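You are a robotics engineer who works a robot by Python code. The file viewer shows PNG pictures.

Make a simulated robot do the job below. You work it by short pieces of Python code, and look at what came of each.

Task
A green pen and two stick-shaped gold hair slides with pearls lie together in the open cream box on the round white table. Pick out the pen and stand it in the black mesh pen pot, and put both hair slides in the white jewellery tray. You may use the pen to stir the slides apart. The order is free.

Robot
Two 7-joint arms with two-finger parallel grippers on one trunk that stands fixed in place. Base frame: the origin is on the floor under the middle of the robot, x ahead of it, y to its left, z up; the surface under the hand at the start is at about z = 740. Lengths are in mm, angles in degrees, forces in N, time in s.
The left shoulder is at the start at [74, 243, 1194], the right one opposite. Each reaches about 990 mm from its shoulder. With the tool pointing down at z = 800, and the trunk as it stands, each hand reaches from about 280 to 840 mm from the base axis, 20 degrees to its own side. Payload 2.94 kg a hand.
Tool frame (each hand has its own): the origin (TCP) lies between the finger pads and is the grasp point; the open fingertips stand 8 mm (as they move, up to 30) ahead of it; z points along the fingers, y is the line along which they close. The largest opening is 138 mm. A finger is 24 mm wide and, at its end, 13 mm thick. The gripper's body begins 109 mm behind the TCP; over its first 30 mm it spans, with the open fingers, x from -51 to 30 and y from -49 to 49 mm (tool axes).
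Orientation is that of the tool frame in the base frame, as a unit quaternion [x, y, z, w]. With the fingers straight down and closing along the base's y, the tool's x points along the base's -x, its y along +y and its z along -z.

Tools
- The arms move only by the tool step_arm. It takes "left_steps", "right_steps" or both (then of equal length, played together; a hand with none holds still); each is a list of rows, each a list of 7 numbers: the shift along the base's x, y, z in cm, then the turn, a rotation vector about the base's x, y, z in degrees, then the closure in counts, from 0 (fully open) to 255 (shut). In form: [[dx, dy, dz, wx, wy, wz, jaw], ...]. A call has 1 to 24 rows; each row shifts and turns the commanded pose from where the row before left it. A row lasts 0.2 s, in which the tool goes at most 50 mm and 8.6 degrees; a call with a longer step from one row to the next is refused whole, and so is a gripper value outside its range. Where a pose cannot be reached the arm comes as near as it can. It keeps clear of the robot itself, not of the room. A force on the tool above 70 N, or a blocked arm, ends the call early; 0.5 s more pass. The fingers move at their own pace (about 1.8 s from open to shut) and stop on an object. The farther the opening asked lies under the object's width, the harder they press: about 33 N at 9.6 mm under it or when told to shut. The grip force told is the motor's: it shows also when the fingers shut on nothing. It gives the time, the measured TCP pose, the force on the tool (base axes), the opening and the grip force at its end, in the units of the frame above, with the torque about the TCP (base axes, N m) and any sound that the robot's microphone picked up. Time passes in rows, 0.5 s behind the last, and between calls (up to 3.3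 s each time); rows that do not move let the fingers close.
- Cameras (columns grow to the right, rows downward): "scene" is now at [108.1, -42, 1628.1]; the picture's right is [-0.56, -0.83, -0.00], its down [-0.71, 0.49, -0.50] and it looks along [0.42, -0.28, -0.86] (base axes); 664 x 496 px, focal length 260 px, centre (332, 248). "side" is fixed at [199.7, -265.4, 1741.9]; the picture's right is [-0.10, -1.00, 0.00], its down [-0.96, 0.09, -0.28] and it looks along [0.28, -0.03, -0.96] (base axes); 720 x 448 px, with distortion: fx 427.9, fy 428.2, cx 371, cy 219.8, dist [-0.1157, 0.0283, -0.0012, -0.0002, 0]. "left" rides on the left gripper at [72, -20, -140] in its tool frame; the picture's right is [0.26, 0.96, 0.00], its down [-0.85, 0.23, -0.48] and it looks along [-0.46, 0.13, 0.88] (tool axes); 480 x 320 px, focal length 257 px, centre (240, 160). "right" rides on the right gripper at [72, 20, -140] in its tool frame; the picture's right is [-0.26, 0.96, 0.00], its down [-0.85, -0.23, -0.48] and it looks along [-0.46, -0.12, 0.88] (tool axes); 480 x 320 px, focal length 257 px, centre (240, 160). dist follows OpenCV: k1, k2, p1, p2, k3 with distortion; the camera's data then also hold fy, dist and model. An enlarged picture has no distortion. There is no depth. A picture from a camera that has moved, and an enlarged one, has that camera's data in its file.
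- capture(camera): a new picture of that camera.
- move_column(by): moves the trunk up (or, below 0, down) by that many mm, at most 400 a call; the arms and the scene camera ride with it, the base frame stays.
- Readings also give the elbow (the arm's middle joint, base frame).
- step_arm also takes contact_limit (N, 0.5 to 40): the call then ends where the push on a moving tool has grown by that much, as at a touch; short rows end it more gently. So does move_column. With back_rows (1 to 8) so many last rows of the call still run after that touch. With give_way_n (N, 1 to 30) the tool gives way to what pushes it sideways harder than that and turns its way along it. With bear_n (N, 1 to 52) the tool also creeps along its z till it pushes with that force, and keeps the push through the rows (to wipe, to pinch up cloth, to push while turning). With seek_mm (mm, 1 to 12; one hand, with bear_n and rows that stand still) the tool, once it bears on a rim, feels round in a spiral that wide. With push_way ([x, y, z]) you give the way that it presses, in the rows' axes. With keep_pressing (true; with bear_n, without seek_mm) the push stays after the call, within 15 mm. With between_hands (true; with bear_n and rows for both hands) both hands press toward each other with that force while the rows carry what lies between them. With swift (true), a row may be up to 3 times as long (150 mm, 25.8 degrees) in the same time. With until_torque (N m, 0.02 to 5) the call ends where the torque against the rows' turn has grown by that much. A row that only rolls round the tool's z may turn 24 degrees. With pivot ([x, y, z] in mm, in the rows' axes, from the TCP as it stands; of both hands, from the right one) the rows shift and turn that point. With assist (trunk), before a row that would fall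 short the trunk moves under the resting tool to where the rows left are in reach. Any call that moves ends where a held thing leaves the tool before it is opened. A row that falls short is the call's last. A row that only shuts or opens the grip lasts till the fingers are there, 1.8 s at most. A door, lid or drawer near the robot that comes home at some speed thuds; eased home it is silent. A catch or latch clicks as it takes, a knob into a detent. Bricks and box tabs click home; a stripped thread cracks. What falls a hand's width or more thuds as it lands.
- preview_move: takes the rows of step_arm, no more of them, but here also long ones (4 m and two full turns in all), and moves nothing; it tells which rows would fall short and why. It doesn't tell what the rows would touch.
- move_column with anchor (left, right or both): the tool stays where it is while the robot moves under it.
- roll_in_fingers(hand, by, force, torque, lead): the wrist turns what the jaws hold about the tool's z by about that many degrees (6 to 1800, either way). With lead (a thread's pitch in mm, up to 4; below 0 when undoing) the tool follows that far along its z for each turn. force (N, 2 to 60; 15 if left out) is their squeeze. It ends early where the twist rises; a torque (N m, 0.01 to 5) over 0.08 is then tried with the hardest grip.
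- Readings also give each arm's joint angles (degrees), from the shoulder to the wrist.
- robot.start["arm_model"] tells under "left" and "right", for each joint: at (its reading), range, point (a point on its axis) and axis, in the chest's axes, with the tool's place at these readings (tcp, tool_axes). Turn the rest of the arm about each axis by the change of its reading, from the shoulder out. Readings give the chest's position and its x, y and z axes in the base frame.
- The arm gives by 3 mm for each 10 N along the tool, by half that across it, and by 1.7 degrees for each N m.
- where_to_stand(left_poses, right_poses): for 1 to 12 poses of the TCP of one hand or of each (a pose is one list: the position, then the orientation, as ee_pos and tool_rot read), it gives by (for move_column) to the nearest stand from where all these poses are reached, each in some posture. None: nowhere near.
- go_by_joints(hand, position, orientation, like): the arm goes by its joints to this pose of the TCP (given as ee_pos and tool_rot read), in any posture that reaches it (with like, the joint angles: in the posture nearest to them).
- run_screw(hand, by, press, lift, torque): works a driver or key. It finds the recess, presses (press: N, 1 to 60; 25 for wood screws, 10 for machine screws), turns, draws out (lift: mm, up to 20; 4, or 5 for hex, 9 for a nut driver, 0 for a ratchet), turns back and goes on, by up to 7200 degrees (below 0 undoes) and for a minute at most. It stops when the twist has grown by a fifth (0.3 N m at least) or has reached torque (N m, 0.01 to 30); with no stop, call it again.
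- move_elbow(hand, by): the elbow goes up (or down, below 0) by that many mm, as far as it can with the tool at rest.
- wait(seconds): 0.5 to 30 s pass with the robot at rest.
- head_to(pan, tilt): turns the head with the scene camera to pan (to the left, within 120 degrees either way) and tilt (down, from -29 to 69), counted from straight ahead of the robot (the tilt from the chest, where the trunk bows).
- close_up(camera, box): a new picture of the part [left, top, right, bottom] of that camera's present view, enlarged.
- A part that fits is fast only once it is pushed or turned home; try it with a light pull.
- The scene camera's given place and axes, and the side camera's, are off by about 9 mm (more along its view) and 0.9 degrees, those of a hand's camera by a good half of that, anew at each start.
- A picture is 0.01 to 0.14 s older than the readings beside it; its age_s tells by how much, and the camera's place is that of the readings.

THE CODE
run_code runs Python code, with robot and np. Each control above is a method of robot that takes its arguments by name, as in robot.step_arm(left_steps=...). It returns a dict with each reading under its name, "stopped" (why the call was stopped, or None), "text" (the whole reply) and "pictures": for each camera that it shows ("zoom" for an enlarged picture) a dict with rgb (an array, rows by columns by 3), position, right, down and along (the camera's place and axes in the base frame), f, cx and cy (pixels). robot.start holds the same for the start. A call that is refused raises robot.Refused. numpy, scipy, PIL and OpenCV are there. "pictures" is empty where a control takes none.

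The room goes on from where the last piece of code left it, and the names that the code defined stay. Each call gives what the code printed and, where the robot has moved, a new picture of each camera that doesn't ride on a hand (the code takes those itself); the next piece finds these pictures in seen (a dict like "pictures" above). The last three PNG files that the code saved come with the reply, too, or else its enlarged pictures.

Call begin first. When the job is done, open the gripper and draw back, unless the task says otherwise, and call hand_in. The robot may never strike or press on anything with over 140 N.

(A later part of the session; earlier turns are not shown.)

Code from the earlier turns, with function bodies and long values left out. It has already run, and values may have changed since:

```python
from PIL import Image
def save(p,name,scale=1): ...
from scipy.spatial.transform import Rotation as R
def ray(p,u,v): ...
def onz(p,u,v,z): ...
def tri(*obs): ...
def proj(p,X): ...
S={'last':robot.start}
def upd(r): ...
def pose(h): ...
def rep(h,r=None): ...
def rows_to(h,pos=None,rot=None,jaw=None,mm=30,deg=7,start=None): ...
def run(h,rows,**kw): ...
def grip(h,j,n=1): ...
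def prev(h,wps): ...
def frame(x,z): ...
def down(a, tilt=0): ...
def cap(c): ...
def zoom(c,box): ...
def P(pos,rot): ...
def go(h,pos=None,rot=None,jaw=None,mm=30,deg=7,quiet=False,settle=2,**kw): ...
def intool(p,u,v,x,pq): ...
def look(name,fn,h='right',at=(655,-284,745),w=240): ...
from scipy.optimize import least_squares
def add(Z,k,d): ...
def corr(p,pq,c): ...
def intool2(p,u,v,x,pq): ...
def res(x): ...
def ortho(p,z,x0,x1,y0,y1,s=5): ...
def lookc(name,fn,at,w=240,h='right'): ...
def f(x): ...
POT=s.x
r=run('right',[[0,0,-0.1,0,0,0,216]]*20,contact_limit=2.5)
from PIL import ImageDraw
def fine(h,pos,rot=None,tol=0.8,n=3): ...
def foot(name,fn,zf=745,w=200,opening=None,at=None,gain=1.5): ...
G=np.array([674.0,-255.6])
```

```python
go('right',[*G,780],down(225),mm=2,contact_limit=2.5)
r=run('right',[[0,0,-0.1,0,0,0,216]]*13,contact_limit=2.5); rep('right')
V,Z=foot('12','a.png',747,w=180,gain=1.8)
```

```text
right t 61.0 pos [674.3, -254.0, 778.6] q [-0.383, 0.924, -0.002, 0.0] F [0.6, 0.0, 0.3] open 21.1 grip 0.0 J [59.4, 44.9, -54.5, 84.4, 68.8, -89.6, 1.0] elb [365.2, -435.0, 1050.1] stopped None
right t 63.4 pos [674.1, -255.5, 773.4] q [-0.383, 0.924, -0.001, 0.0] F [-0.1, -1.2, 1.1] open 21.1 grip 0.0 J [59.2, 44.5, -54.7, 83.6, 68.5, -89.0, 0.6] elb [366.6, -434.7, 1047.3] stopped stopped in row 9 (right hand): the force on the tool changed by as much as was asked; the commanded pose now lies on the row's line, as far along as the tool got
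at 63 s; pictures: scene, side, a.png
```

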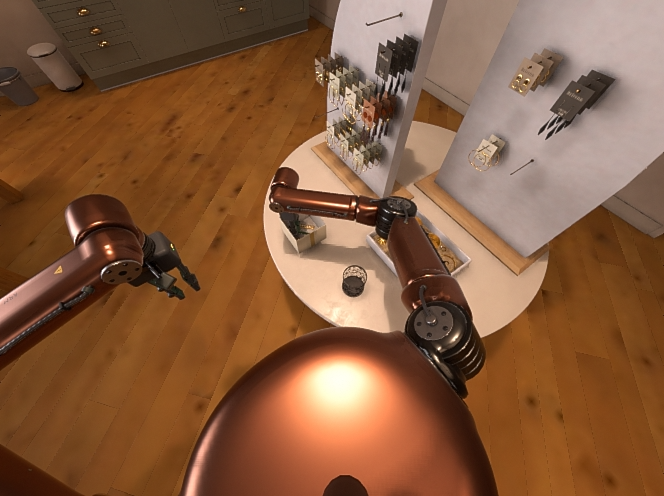

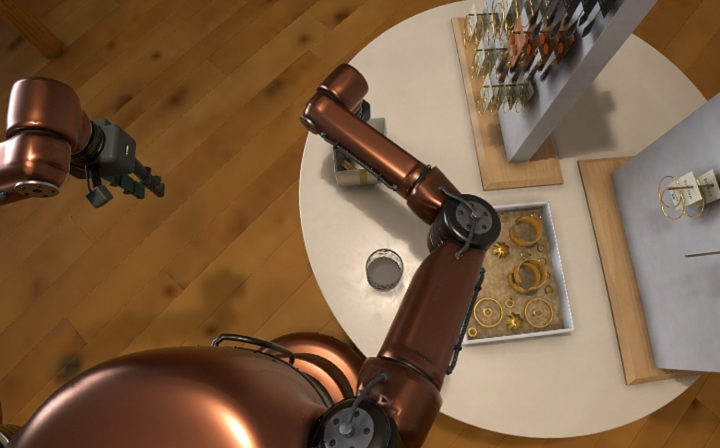

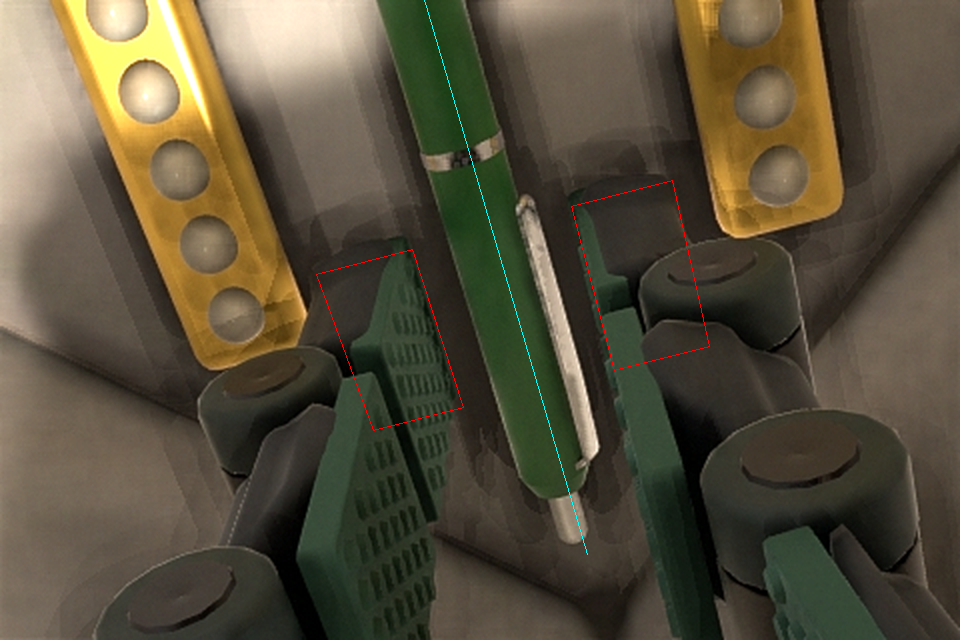

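```python
run('right',[[0,0,0.1,0,0,0,216],[0,0,0,0,0,0,216]]); rep('right')
grip('right',248,3)
V,Z=foot('13','a.png',747,w=180,gain=1.8)
run('right',[[0,0,0.3,0,0,0,248]]*7+[[0,0,0,0,0,0,248]]*2); rep('right')
V,Z=foot('14','b.png',765,w=360,gain=1.6)
```

```text
right t 64.0 pos [674.4, -255.5, 773.8] q [-0.383, 0.924, -0.001, 0.0] F [-0.6, -0.4, -0.3] open 21.1 grip 0.0 J [59.2, 44.5, -54.7, 83.6, 68.5, -89.1, 0.6] elb [366.6, -434.7, 1047.3] stopped None
right t 65.1 pos [674.4, -255.2, 773.8] q [-0.383, 0.924, -0.001, 0.0] F [-1.2, 0.6, 0.9] open 11.8 grip 21.5 J [59.2, 44.4, -54.7, 83.5, 68.5, -89.1, 0.6] elb [363.8, -435.4, 1046.8] stopped None
right t 67.0 pos [674.3, -255.4, 794.9] q [-0.383, 0.924, -0.001, 0.0] F [-0.4, 0.0, 1.1] open 11.8 grip 20.4 J [60.1, 45.4, -53.7, 85.3, 69.6, -91.0, 1.3] elb [366.8, -437.2, 1057.7] stopped None
at 67 s; pictures: scene, side, a.png, b.png
```

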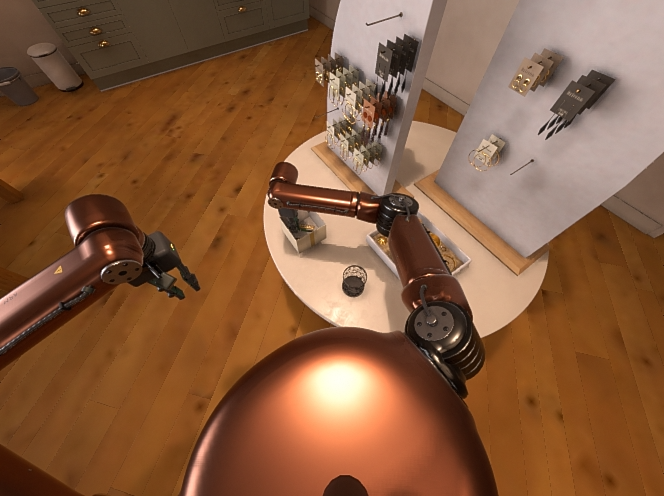

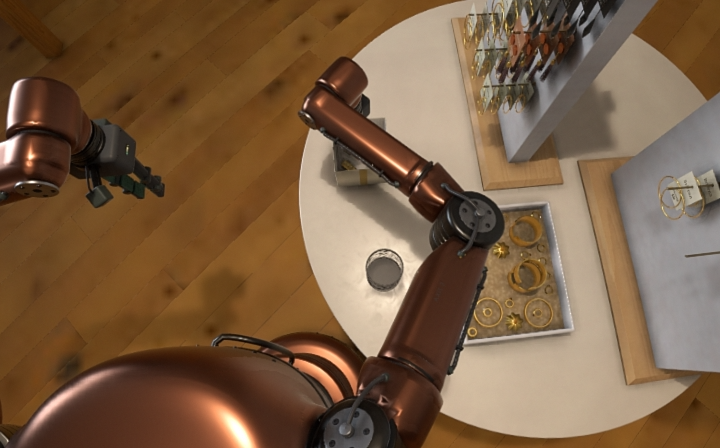

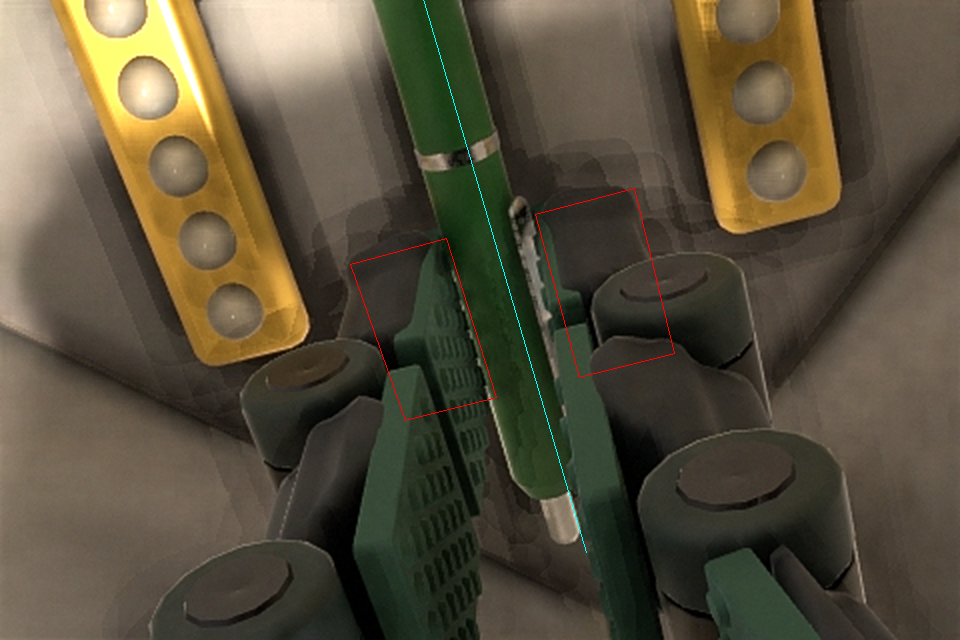

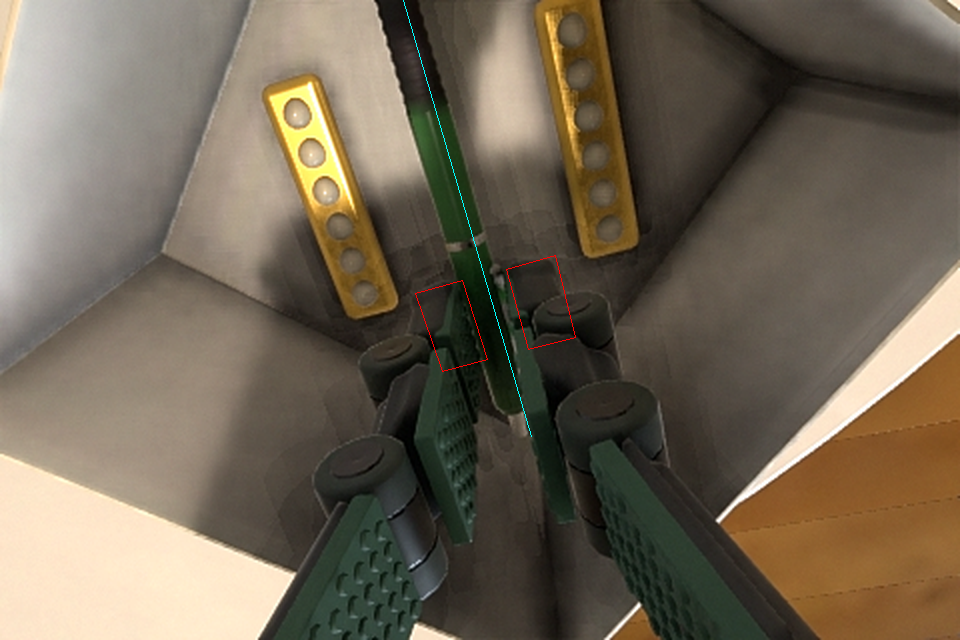

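```python
go('right',[674.3,-255.4,890],down(225),mm=8)
go('right',[660,-265,960],down(225),mm=15)
go('right',[500,-320,990],down(240,-35),mm=15,deg=4)
HZ=down(255,-70)
go('right',[380,-295,990],HZ,mm=15,deg=4)
V,Z=lookc('15','a.png',(355,-305,830),480)
save(zoom('scene',[300,200,440,320]),'b.png')
```

```text
right t 69.9 pos [674.4, -256.5, 889.1] q [-0.381, 0.925, 0.003, -0.002] F [-0.5, -0.3, -1.0] open 11.8 grip 21.1 J [65.5, 48.8, -49.1, 89.5, 75.6, -99.6, 3.5] elb [376.6, -449.6, 1097.5] stopped None
right t 71.4 pos [657.7, -263.2, 961.0] q [-0.383, 0.924, 0.001, 0.001] F [-0.1, 0.1, -0.5] open 11.8 grip 20.9 J [71.1, 54.6, -49.3, 94.5, 83.4, -102.8, 6.5] elb [373.9, -468.9, 1142.8] stopped None
right t 74.6 pos [504.0, -320.6, 989.7] q [-0.476, 0.826, 0.149, 0.263] F [-0.7, -0.2, -0.6] open 11.8 grip 21.0 J [20.0, 99.5, -12.6, 129.9, 110.5, -51.6, -21.3] elb [113.9, -614.3, 1236.0] stopped None
right t 78.0 pos [376.7, -294.9, 989.2] q [-0.501, 0.65, 0.347, 0.454] F [0.0, -0.9, 0.2] open 11.7 grip 19.9 J [124.3, 124.6, -138.9, 127.7, 164.9, -48.5, -96.8] elb [12.9, -604.7, 1247.1] stopped None
at 78 s; pictures: scene, side, a.png, b.png
```

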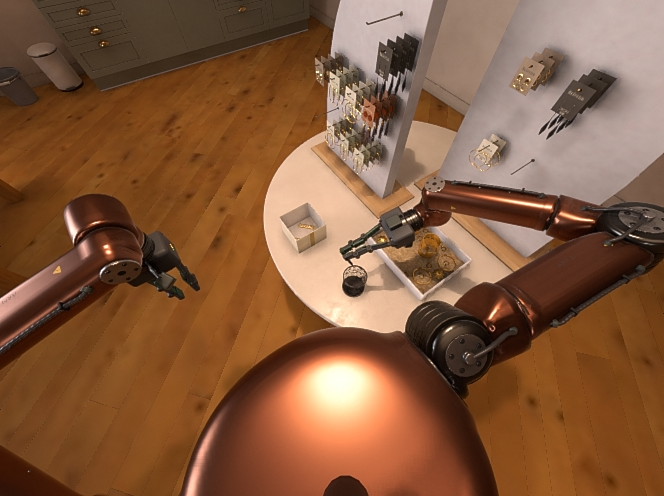

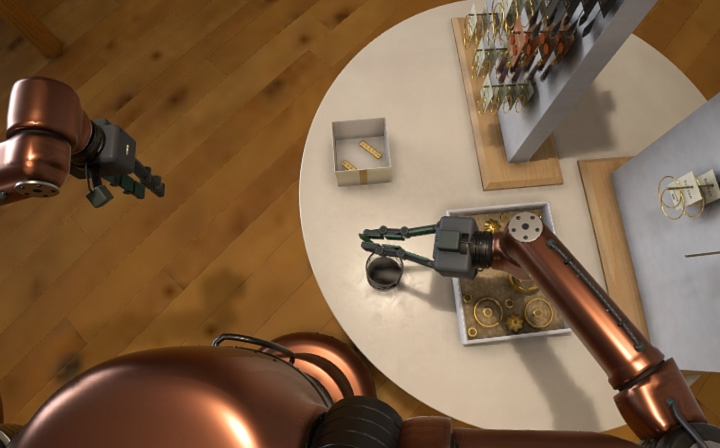

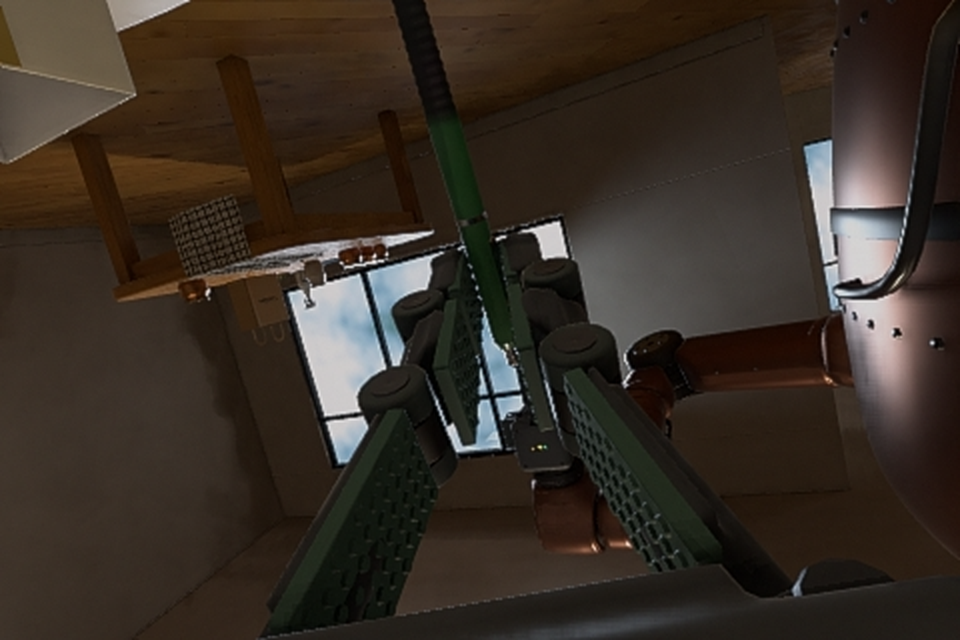

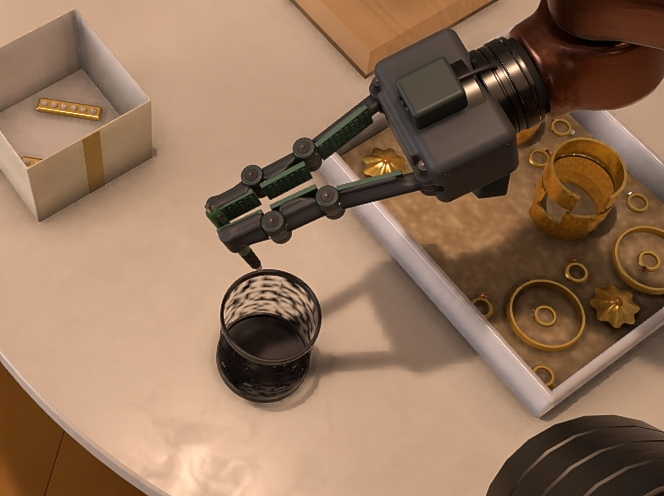

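```python
d=np.array([np.cos(np.radians(75)),np.sin(np.radians(75))])
T=POT[:2]+1*d
prev('right',[([*T,955],HZ),([*T,845],None),([*(T-60*d),885],None),([*(T-70*d),960],None)])
go('right',[*T,955],HZ,mm=6)
fine('right',np.array([*T,955]),HZ)
za=zoom('side',[340,225,440,310]);zb=zoom('scene',[315,235,395,310]);save(za,'a.png');save(zb,'b.png')
p,q=pose('right'); tip=p+q.apply([105,0,24.5]); print(tip,proj(za,tip),proj(zb,tip),proj(za,POT[:3]),proj(zb,POT[:3]))
```

```text
right hand would fall short: row 2, 3, 4 (row 2: joint 3, 5 at its end (1 is at the shoulder); short by 111.0 mm and 0.0 degrees; another posture of the arm reaches the last pose; with assist the robot looks for a place from which the rows are in reach)
right t 80.0 pos [353.6, -306.9, 954.3] q [-0.499, 0.65, 0.347, 0.455] F [0.1, 0.7, -0.6] open 11.7 grip 21.0 J [126.4, 126.0, -147.8, 125.6, 164.2, -49.7, -103.5] elb [5.8, -609.0, 1242.8] stopped None
right t 82.1 pos [356.1, -304.6, 954.8] q [-0.499, 0.649, 0.348, 0.456] F [-0.8, -1.0, 0.5] open 11.7 grip 20.2 J [126.6, 126.4, -147.5, 125.8, 163.7, -49.8, -102.8] elb [4.1, -606.4, 1239.6] stopped None
[ 353.13 -317.08  847.75] [350.14 217.96] [360.59 257.49] [323.08 221.46] [340.11 275.12]
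at 82 s; pictures: scene, side, a.png, b.png
```

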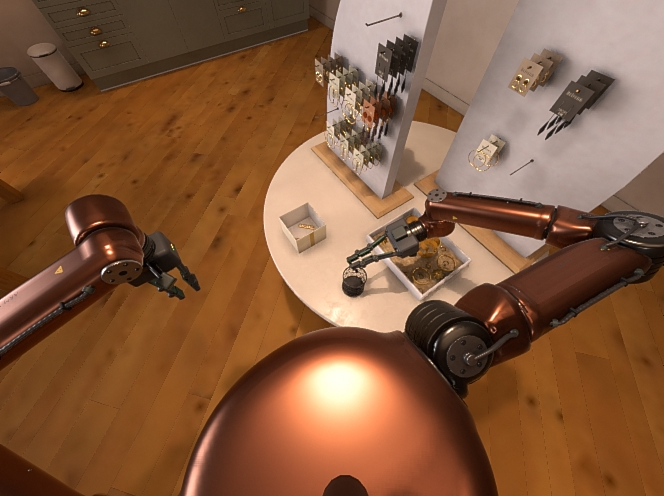

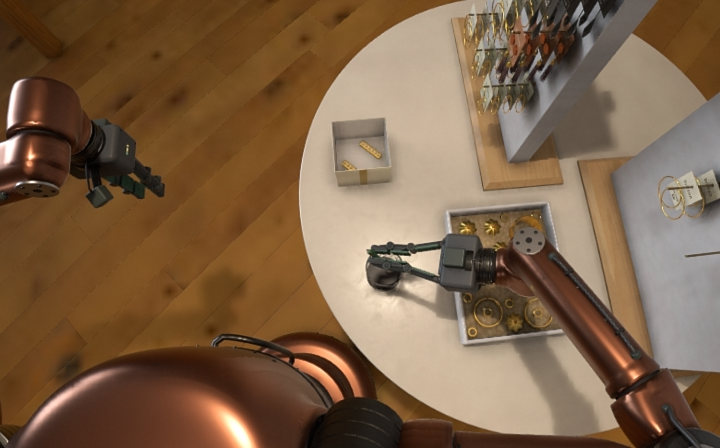

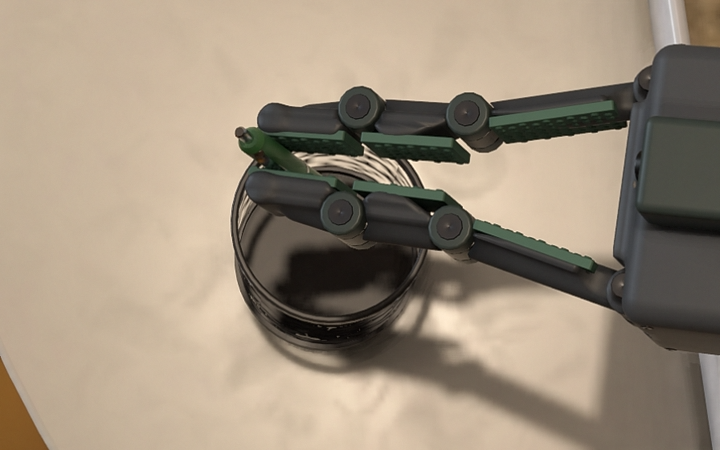

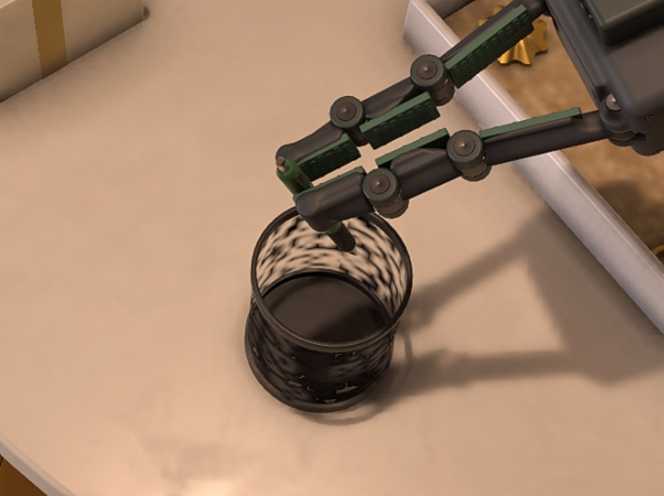

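```python
go('right',[*T,990],HZ,mm=8)
r=upd(robot.move_elbow(hand='right',by=-150)); rep('right'); print(r['text'][-500:])
prev('right',[([*T,955],HZ),([*T,845],None),([*(T-60*d),885],None),([*(T-70*d),960],None)])
```

```text
right t 84.0 pos [354.6, -306.0, 988.3] q [-0.5, 0.649, 0.349, 0.455] F [-0.2, -0.9, -0.4] open 11.7 grip 20.5 J [121.7, 129.8, -136.4, 128.7, 161.7, -52.3, -95.3] elb [-16.5, -601.8, 1237.8] stopped None
right t 85.5 pos [354.3, -305.9, 988.5] q [-0.5, 0.649, 0.348, 0.455] F [-0.4, -0.2, -0.3] open 11.7 grip 21.0 J [141.4, 146.3, -144.8, 130.9, 141.8, -61.6, -75.8] elb [-56.4, -580.2, 1132.6] stopped None
48, 0.455]
right_wrist_force: [-0.4, -0.2, -0.3]
right_torque: [-0.01, 0.0, 0.02]
right_opening: 11.7
right_grip_force: 21.0
right_joint angles: [141.4, 146.3, -144.8, 130.9, 141.8, -61.6, -75.8]
right_elbow: [-56.4, -580.2, 1132.6]
right hand out of reach, approached as far as the arm can: row 1
trunk travel left (down, up): [-348.0, 386.0]
chest position: [30.3, 0.2, 1177.8]
chest axes: [[0.9963, 0.0001, -0.0856], [-0.0001, 1.0, 0.0003], [0.0856, -0.0002, 0.9963]]
head pan, tilt: [-34.3, 59.7]
right hand would fall short: row 2, 3, 4 (row 2: joint 3, 5 at its end (1 is at the shoulder); short by 108.0 mm and 0.0 degrees; another posture of the arm reaches the last pose; with assist the robot looks for a place from which the rows are in reach)
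at 85 s; pictures: scene, side
```

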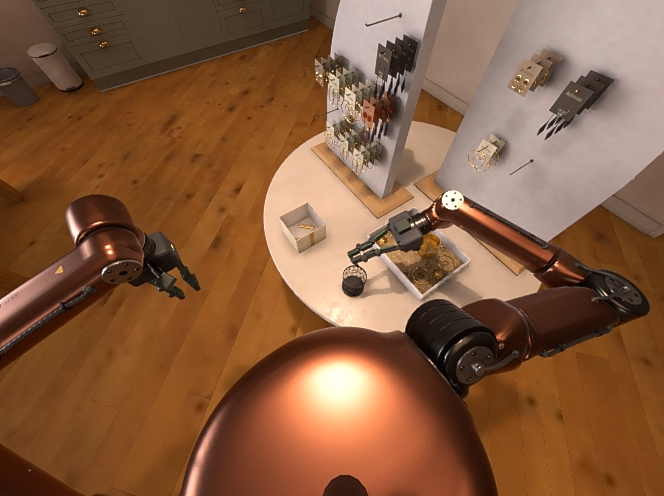

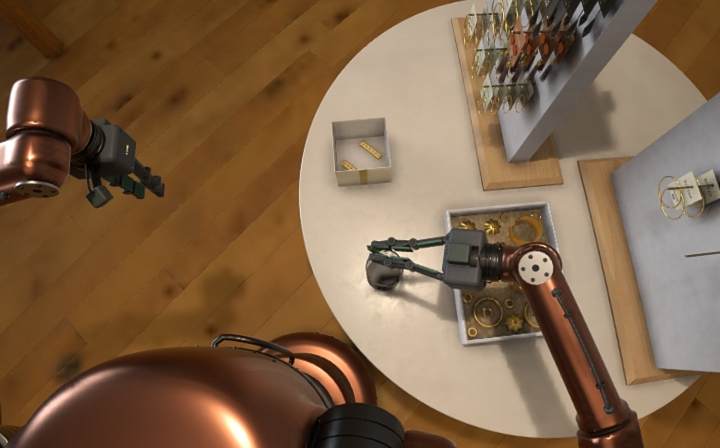

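```python
AM=robot.start['arm_model']
def fk(h,J):
    m=AM[h]; Rm=np.eye(3); t=np.zeros(3); pts=[]
    for i in range(7):
        pt=np.array(m['point'][i]); ax=np.array(m['axis'][i]); ax=ax/np.linalg.norm(ax)
        pts.append(Rm@pt+t)
        Ri=R.from_rotvec(ax*np.radians(J[i]-m['at'][i])).as_matrix()
        t=t+Rm@(pt-Ri@pt); Rm=Rm@Ri
    Cx=np.array(S['last']['chest axes']).T; c=np.array(S['last']['chest position'])
    return c+Cx@(Rm@np.array(m['tcp'])+t), R.from_matrix(Cx@Rm@np.array(m['tool_axes']).T), np.array([c+Cx@p for p in pts])
Jn=np.array(S['last']['right_joint angles']); a=fk('right',Jn); print(a[0],a[1].as_quat(),a[2])
def ik(h,pos,rot,J0,elbz=None):
    rg=np.array(AM[h]['range'])
    def f(J):
        p,q,pts=fk(h,J); r=list(p-pos)+list(np.degrees((q*rot.inv()).as_rotvec())*3)+list((J-J0)*0.003)
        if elbz: r.append((pts[3][2]-elbz)*.1)
        return r
    s=least_squares(f,np.clip(J0,rg[:,0]+1,rg[:,1]-1),bounds=(rg[:,0],rg[:,1])); return s.x,np.linalg.norm(s.fun[:6])
for z in (990,850):
    for ez in (1150,1080,1020,960):
        J,e=ik('right',np.array([*T,z]),HZ,np.array([-20,75,25,130,140,-60,-70.]),ez); print(z,ez,J,round(e,2),fk('right',J)[2][3])
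J2,e=ik('right',np.array([*T,1000]),HZ,np.array([-20,75,25,130,140,-60,-70.]),1100)
for s_ in np.linspace(0,1,9):
    p,q,pts=fk('right',Jn+(J2-Jn)*s_); print(p,q.as_matrix()[:,2],pts[3],pts[5])
```

```text
[ 353.76 -305.39  989.74] [-0.5   0.65  0.35  0.46] [[  49.85 -174.4  1176.17]
 [  66.52 -236.76 1212.08]
 [  20.17 -336.37 1188.8 ]
 [ -59.16 -581.37 1130.5 ]
 [  55.81 -579.58 1127.67]
 [ 291.05 -538.52 1077.95]
 [ 304.48 -488.63 1059.09]]
990 1150 [-38.48  78.26  35.97 129.24 149.67 -55.45 -77.34] 0.0 [ -48.67 -611.42 1149.99]
990 1080 [-30.29  67.79  35.03 131.24 139.27 -62.53 -66.46] 0.0 [ -59.97 -595.81 1080.  ]
990 1020 [-24.09  58.66  35.72 132.49 132.18 -70.23 -58.68] 0.0 [ -58.66 -573.36 1020.01]
990 960 [-17.74  48.97  37.63 133.48 126.31 -79.61 -51.7 ] 0.0 [ -45.46 -541.09  960.01]
850 1150 [ -21.14   86.08   -4.37  117.67  158.65  -46.98 -105.68] 0.0 [  19.79 -621.88 1149.98]
850 1080 [-24.97  72.19   7.38 120.45 140.24 -53.63 -89.64] 0.0 [ -28.49 -603.5  1079.99]
850 1020 [-24.22  60.73  13.51 121.98 128.85 -61.96 -80.1 ] 0.0 [ -53.85 -574.79 1020.  ]
850 960 [-21.78  49.1   19.04 123.06 119.92 -72.24 -72.91] 0.0 [ -65.06 -534.32  960.01]
[ 353.76 -305.39  989.74] [ 0.24  0.91 -0.34] [ -59.16 -581.37 1130.5 ] [ 291.05 -538.52 1077.95]
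[ 348.83 -369.88  999.91] [ 0.24  0.77 -0.59] [ -59.68 -590.16 1226.43] [ 288.24 -569.08 1150.61]
[ 356.5  -381.56 1006.87] [ 0.13  0.66 -0.74] [ -16.87 -592.52 1295.03] [ 323.59 -551.56 1196.81]
[ 367.79 -350.58  996.34] [-0.01  0.61 -0.79] [  46.7  -595.39 1319.06] [ 371.21 -506.99 1200.27]
[ 369.74 -296.07  976.25] [-0.14  0.63 -0.76] [ 103.06 -602.19 1296.55] [ 404.96 -458.46 1172.34]
[ 362.94 -242.23  964.9 ] [-0.2   0.72 -0.66] [ 127.93 -612.01 1240.02] [ 414.63 -427.22 1135.7 ]
[ 358.77 -214.83  970.69] [-0.17  0.83 -0.53] [ 107.33 -620.1  1171.76] [ 401.4  -429.38 1105.65]
[ 361.12 -234.33  985.7 ] [-0.01  0.92 -0.4 ] [  40.72 -619.18 1117.49] [ 363.49 -470.41 1087.32]
[ 354.88 -305.63 1000.  ] [ 0.24  0.91 -0.34] [ -58.6  -601.26 1100.  ] [ 292.38 -538.98 1087.8 ]
at 85 s; pictures: none, as the robot has not moved
```

```python
go('right',[*T,1030],HZ,mm=10)
Jn=np.array(S['last']['right_joint angles'])
J2,e=ik('right',np.array([*T,1030]),HZ,np.array([-30,70,35,130,140,-60,-70.]),1110); print(J2,e)
print(min(fk('right',Jn+(J2-Jn)*s_)[0][2] for s_ in np.linspace(0,1,9)))
r=upd(robot.go_by_joints(hand='right',position=[*map(float,T),1030.],orientation=[*map(float,HZ.as_quat())],like=[*map(float,J2)])); rep('right')
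prev('right',[([*T,955],HZ),([*T,845],None),([*(T-60*d),885],None),([*(T-70*d),960],None)])
V,Z=lookc('15','a.png',(355,-305,830),480)
```

```text
right t 87.2 pos [353.8, -304.7, 1031.0] q [-0.497, 0.651, 0.351, 0.454] F [-0.3, -0.4, 0.6] open 11.7 grip 21.1 J [133.8, 140.6, -135.4, 132.1, 150.2, -59.1, -76.7] elb [-52.3, -590.0, 1178.9] stopped None
[-32.76  71.45  41.22 131.95 144.07 -61.58 -64.55] 3.812332461048124e-05
993.5891231714675
Traceback (most recent call last):
  File "code24", line 6, in <module>
    r=upd(robot.go_by_joints(hand='right',position=[*map(float,T),1030.],orientation=[*map(float,HZ.as_quat())],like=[*map(float,J2)])); rep('right')
          ~~~~~~~~~~~~~~~~~~^^^^^^^^^^^^^^^^^^^^^^^^^^^^^^^^^^^^^^^^^^^^^^^^^^^^^^^^^^^^^^^^^^^^^^^^^^^^^^^^^^^^^^^^^^^^^^^^^^^^^^^^^^
Refused: it found no way there; nothing moved
at 87 s; pictures: scene, side
```

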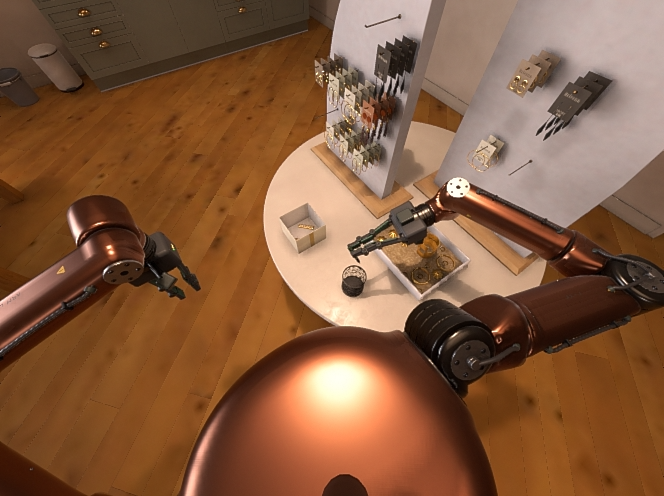

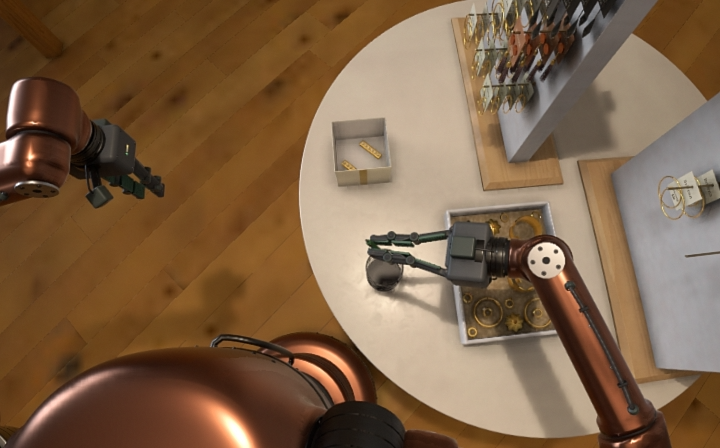

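```python
Jn=np.array(S['last']['right_joint angles'])
done=False
for pos,rot,ez,J0 in [([480,-330,1020],down(245,-45),1120,[0,80,10,130,120,-60,-30.]),([430,-320,1020],HZ,1100,[-10,75,20,130,140,-60,-60.]),([520,-320,1010],down(240,-30),1150,[20,90,-10,130,110,-55,-20.])]:
    J2,e=ik('right',np.array(pos,float),rot,np.array(J0),ez)
    path=np.array([fk('right',Jn+(J2-Jn)*s_)[0] for s_ in np.linspace(0,1,9)]); print(J2,e,path.min(0),path.max(0))
    try:
        r=upd(robot.go_by_joints(hand='right',position=[*map(float,pos)],orientation=[*map(float,rot.as_quat())],like=[*map(float,J2)])); rep('right'); done=True; break
    except robot.Refused as ex: print(ex)
prev('right',[([*T,965],HZ),([*T,845],None),([*(T-60*d),885],None),([*(T-70*d),960],None)])
V,Z=lookc('15','a.png',(355,-305,830),480)
```

```text
[  0.88  79.73  18.36 127.97 112.09 -67.78 -29.63] 3.9930386114307043e-05 [ 354.15 -371.8  1007.1 ] [ 480.   -279.84 1032.68]
right t 93.3 pos [480.5, -331.4, 1020.7] q [-0.498, 0.778, 0.206, 0.324] F [0.1, -0.4, 0.1] open 11.7 grip 20.2 J [0.9, 78.8, 19.6, 128.1, 112.0, -69.1, -29.4] elb [77.7, -617.1, 1113.5] stopped None
every row is in reach
at 93 s; pictures: scene, side, a.png
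```

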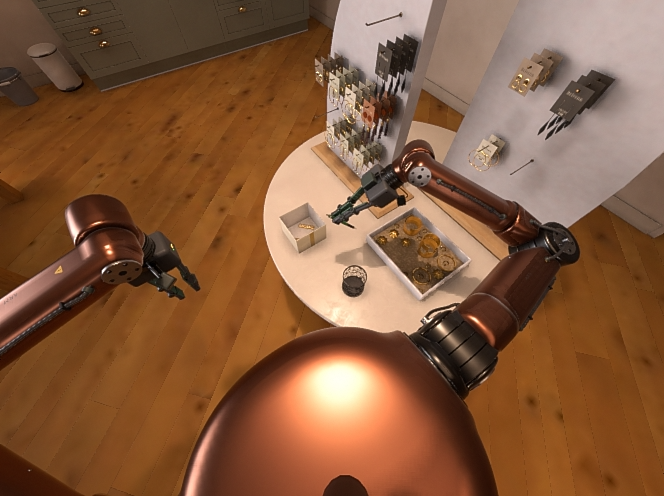

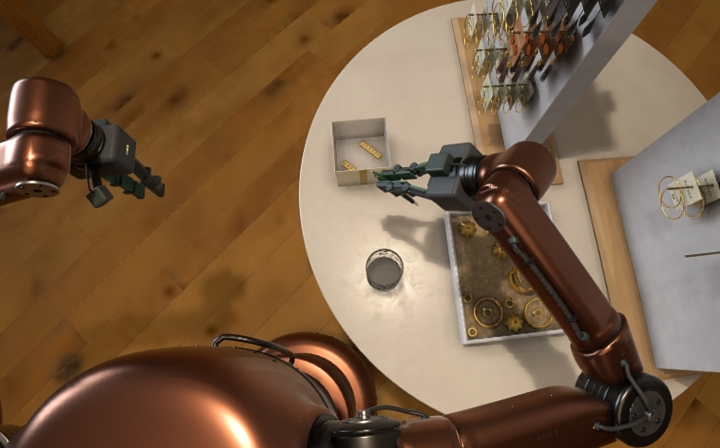

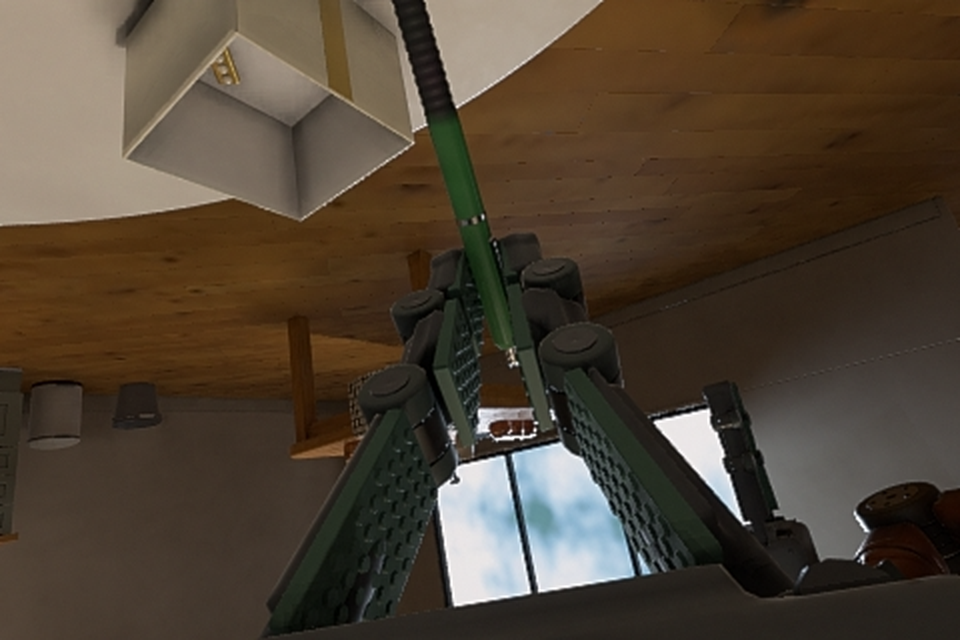

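```python
go('right',[*T,975],HZ,mm=15,deg=4)
fine('right',np.array([*T,968]),HZ)
prev('right',[([*T,845],None),([*(T-60*d),885],None),([*(T-70*d),960],None)])
if np.linalg.norm(pose('right')[0][:2]-T)<4 and S['last']['right_joint angles'][0]<60:
    go('right',[*T,885],HZ,mm=4,contact_limit=3)
    fine('right',np.array([*T,880]),HZ)
za=zoom('side',[340,225,440,310]);zb=zoom('scene',[315,235,395,310]);save(za,'a.png');save(zb,'b.png')
V,Z=lookc('16','c.png',(355,-305,830),480)
```

```text
right t 95.7 pos [356.1, -304.8, 976.2] q [-0.497, 0.652, 0.349, 0.454] F [-0.4, 0.1, -0.6] open 11.7 grip 20.5 J [-20.1, 51.2, 35.3, 133.0, 126.5, -76.2, -54.9] elb [-52.5, -547.6, 974.7] stopped None
right t 99.0 pos [354.8, -306.0, 967.0] q [-0.498, 0.652, 0.346, 0.455] F [-0.1, 0.2, -0.6] open 11.7 grip 20.7 J [-20.5, 50.4, 34.6, 132.8, 125.7, -76.4, -56.1] elb [-57.8, -545.3, 968.8] stopped None
every row is in reach
right t 103.8 pos [353.8, -306.5, 885.4] q [-0.5, 0.65, 0.349, 0.454] F [-0.1, 0.4, 0.4] open 11.7 grip 20.3 J [-20.8, 45.9, 25.2, 126.9, 119.2, -77.1, -66.2] elb [-68.1, -525.0, 947.8] stopped None
right t 104.9 pos [354.9, -305.7, 879.9] q [-0.499, 0.65, 0.349, 0.455] F [-0.1, -0.5, -0.4] open 11.7 grip 20.5 J [-20.6, 45.6, 24.4, 126.5, 118.6, -77.0, -66.7] elb [-62.3, -522.7, 942.4] stopped None
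at 105 s; pictures: scene, side, a.png, b.png, c.png
```

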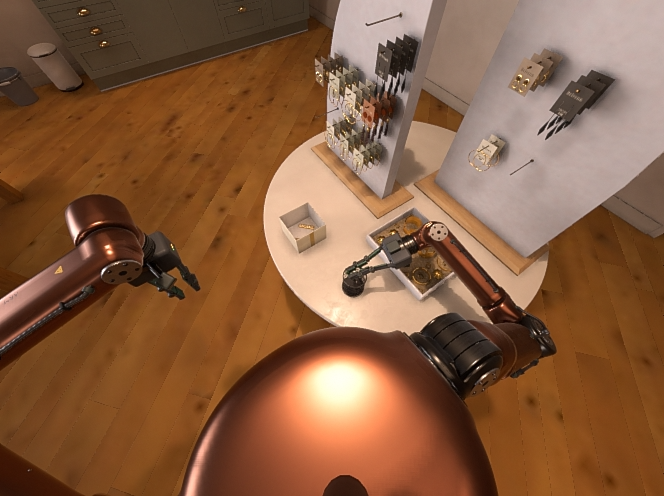

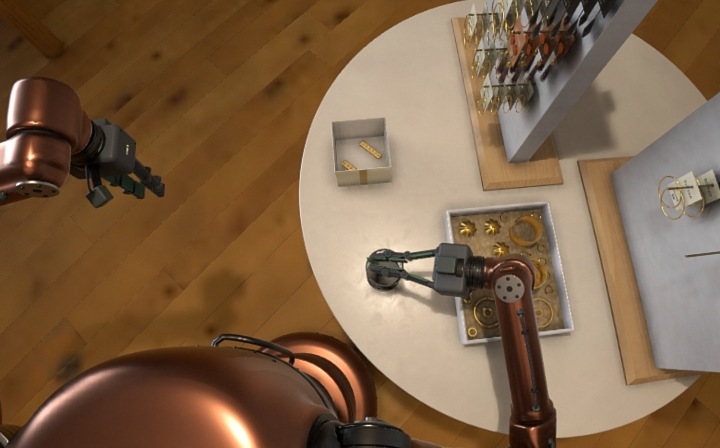

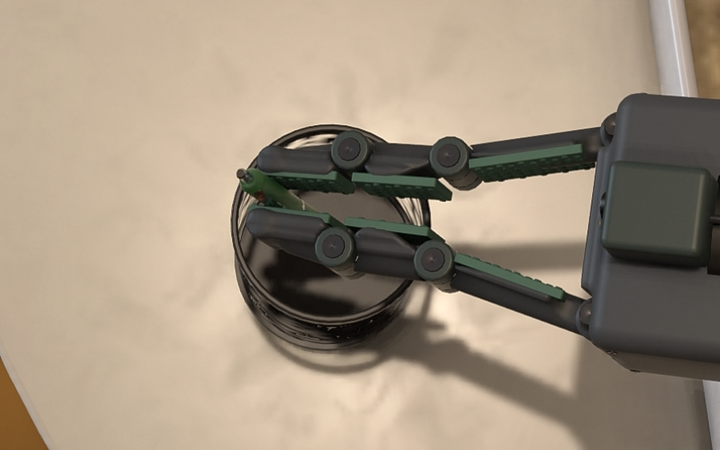

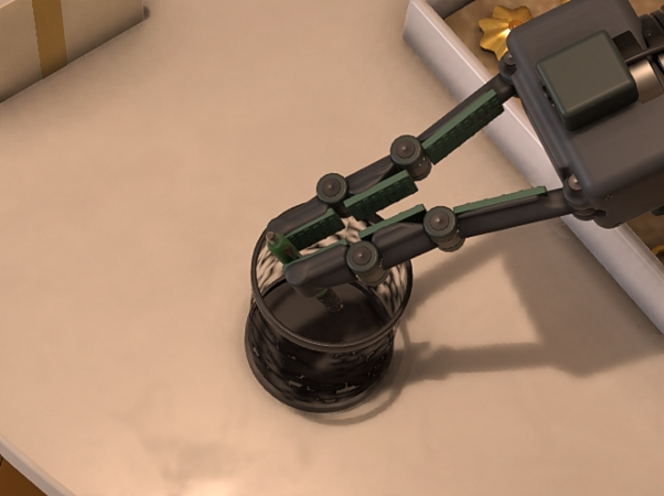

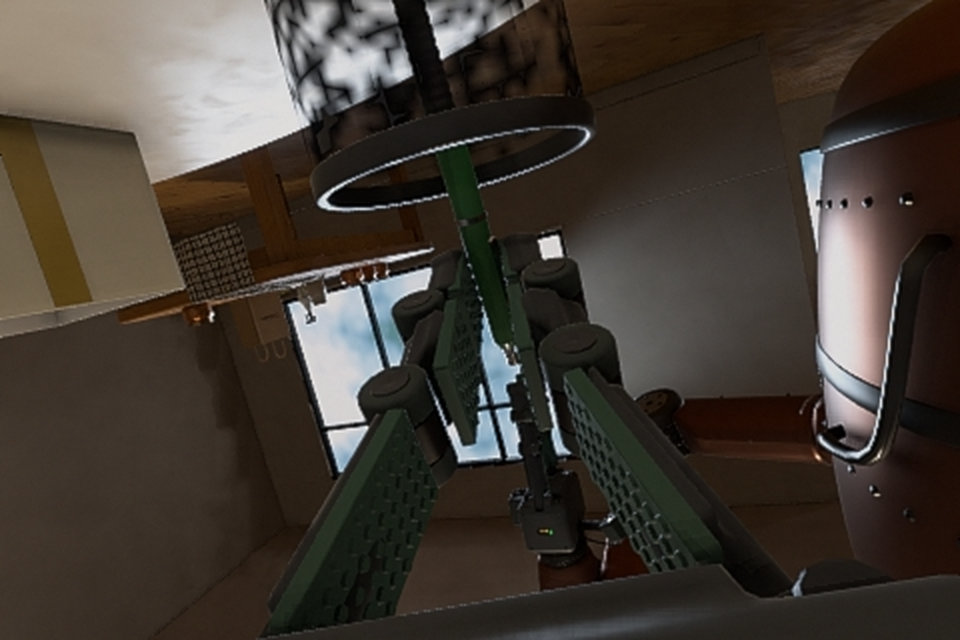

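```python
go('right',[*T,858],HZ,mm=2,contact_limit=2.5)
if not S['last']['stopped']:
    r=run('right',[[0,0,-0.08,0,0,0,248]]*16,contact_limit=2.2); rep('right')
za=zoom('side',[340,225,440,310]);zb=zoom('scene',[315,235,395,310]);save(za,'a.png');save(zb,'b.png')
V,Z=lookc('16','c.png',(355,-305,830),360)
```

```text
right t 107.7 pos [355.7, -303.6, 857.6] q [-0.5, 0.65, 0.349, 0.454] F [-0.1, -0.8, -0.3] open 11.7 grip 20.7 J [-20.4, 44.3, 22.3, 124.5, 116.9, -77.2, -69.3] elb [-67.2, -513.6, 936.8] stopped None
right t 110.4 pos [354.3, -304.1, 851.8] q [-0.499, 0.65, 0.349, 0.455] F [-0.6, 0.0, 1.0] open 11.7 grip 20.0 J [-20.2, 44.0, 21.7, 123.9, 116.5, -77.3, -69.9] elb [-63.0, -513.2, 934.9] stopped stopped in row 11 (right hand): the force on the tool changed by as much as was asked; the commanded pose now lies on the row's line, as far along as the tool got
at 110 s; pictures: scene, side, a.png, b.png, c.png
```

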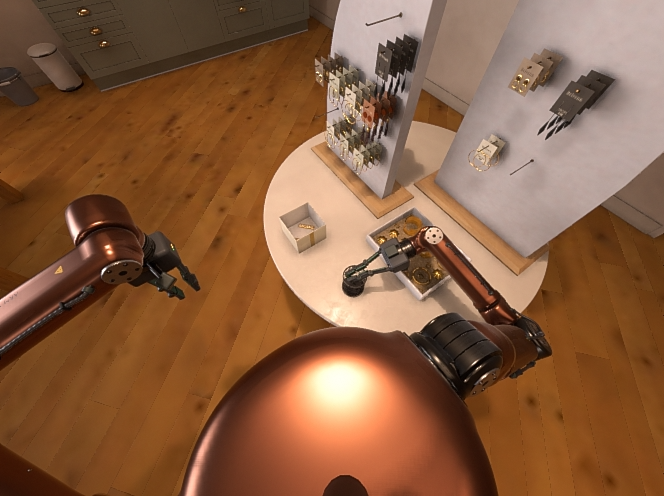

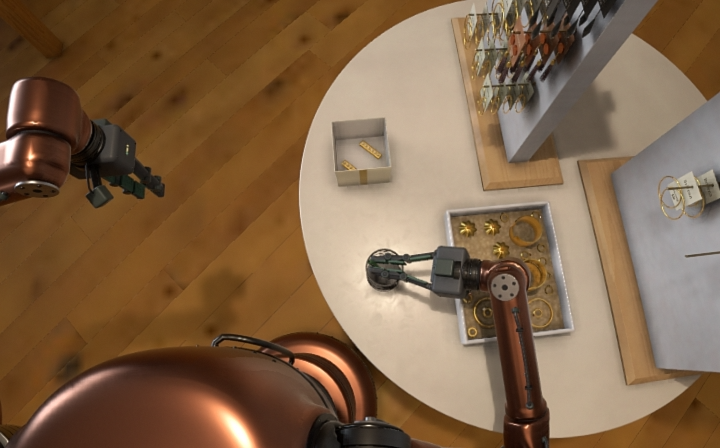

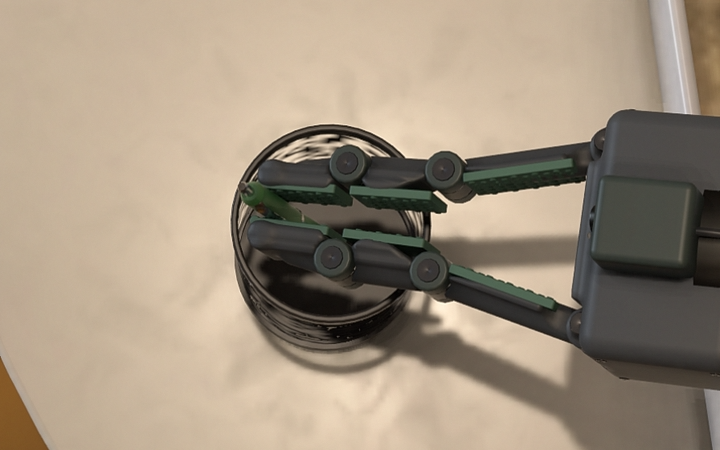

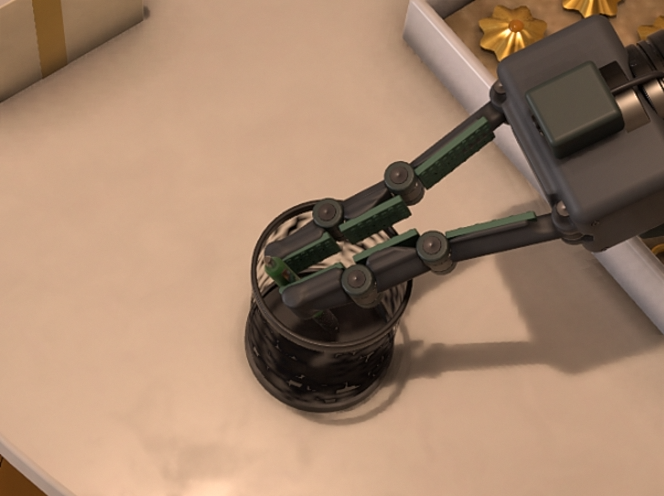

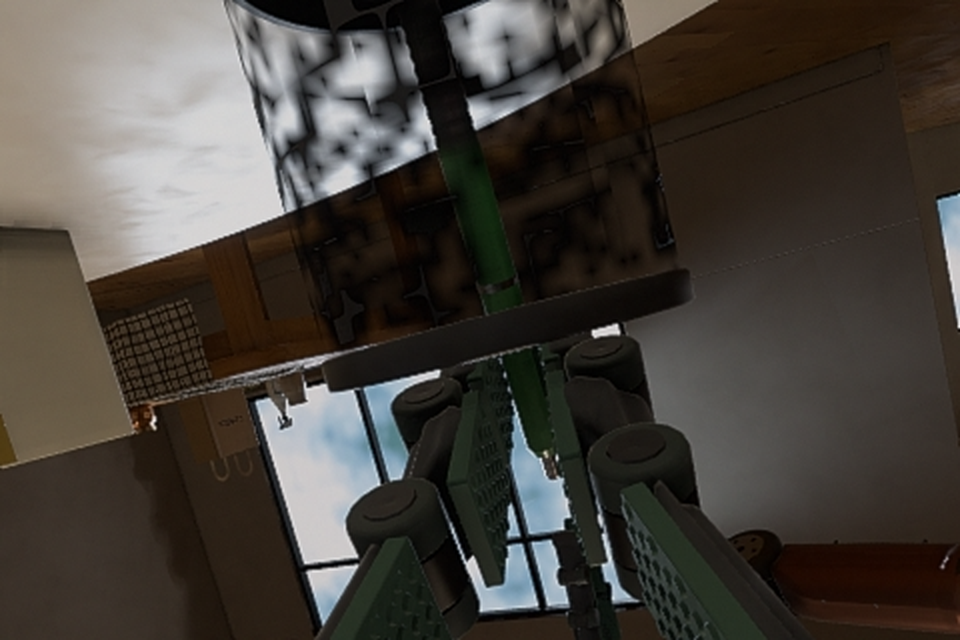

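```python
run('right',[[0,0,0,0,0,0,j] for j in (240,232,226,221,221,221)]); rep('right')
save(zoom('scene',[315,235,395,310]),'a.png')
p=pose('right')[0]
go('right',p+np.r_[-12*d,14],HZ,mm=2,contact_limit=3)
go('right',p+np.r_[-50*d,50],HZ,mm=5)
go('right',p+np.r_[-80*d,110],HZ,mm=15)
za=zoom('side',[340,225,440,310]);zb=zoom('scene',[315,235,395,310]);save(za,'b.png');save(zb,'c.png')
```

```text
right t 112.2 pos [354.1, -304.1, 851.9] q [-0.5, 0.65, 0.35, 0.453] F [0.1, -0.2, 0.1] open 18.3 grip 0.1 J [-20.3, 44.0, 21.7, 123.9, 116.6, -77.3, -69.8] elb [-66.5, -514.7, 936.1] stopped None
right t 114.7 pos [353.0, -317.4, 865.8] q [-0.498, 0.648, 0.35, 0.457] F [-0.7, 0.3, 0.0] open 18.3 grip 0.1 J [-20.8, 44.9, 24.4, 123.5, 119.1, -78.7, -69.8] elb [-66.4, -520.0, 939.3] stopped None
right t 117.4 pos [341.7, -352.2, 900.9] q [-0.499, 0.651, 0.349, 0.454] F [0.5, 0.3, 0.6] open 18.3 grip 0.0 J [-22.9, 47.7, 31.9, 122.7, 124.8, -82.5, -68.6] elb [-72.9, -531.2, 960.7] stopped None
right t 118.9 pos [333.1, -380.2, 962.4] q [-0.499, 0.649, 0.349, 0.456] F [0.6, 0.0, 0.5] open 18.3 grip 0.0 J [-24.3, 51.2, 41.6, 122.6, 132.3, -85.9, -64.3] elb [-76.7, -546.7, 984.2] stopped None
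at 119 s; pictures: scene, side, a.png, b.png, c.png
```

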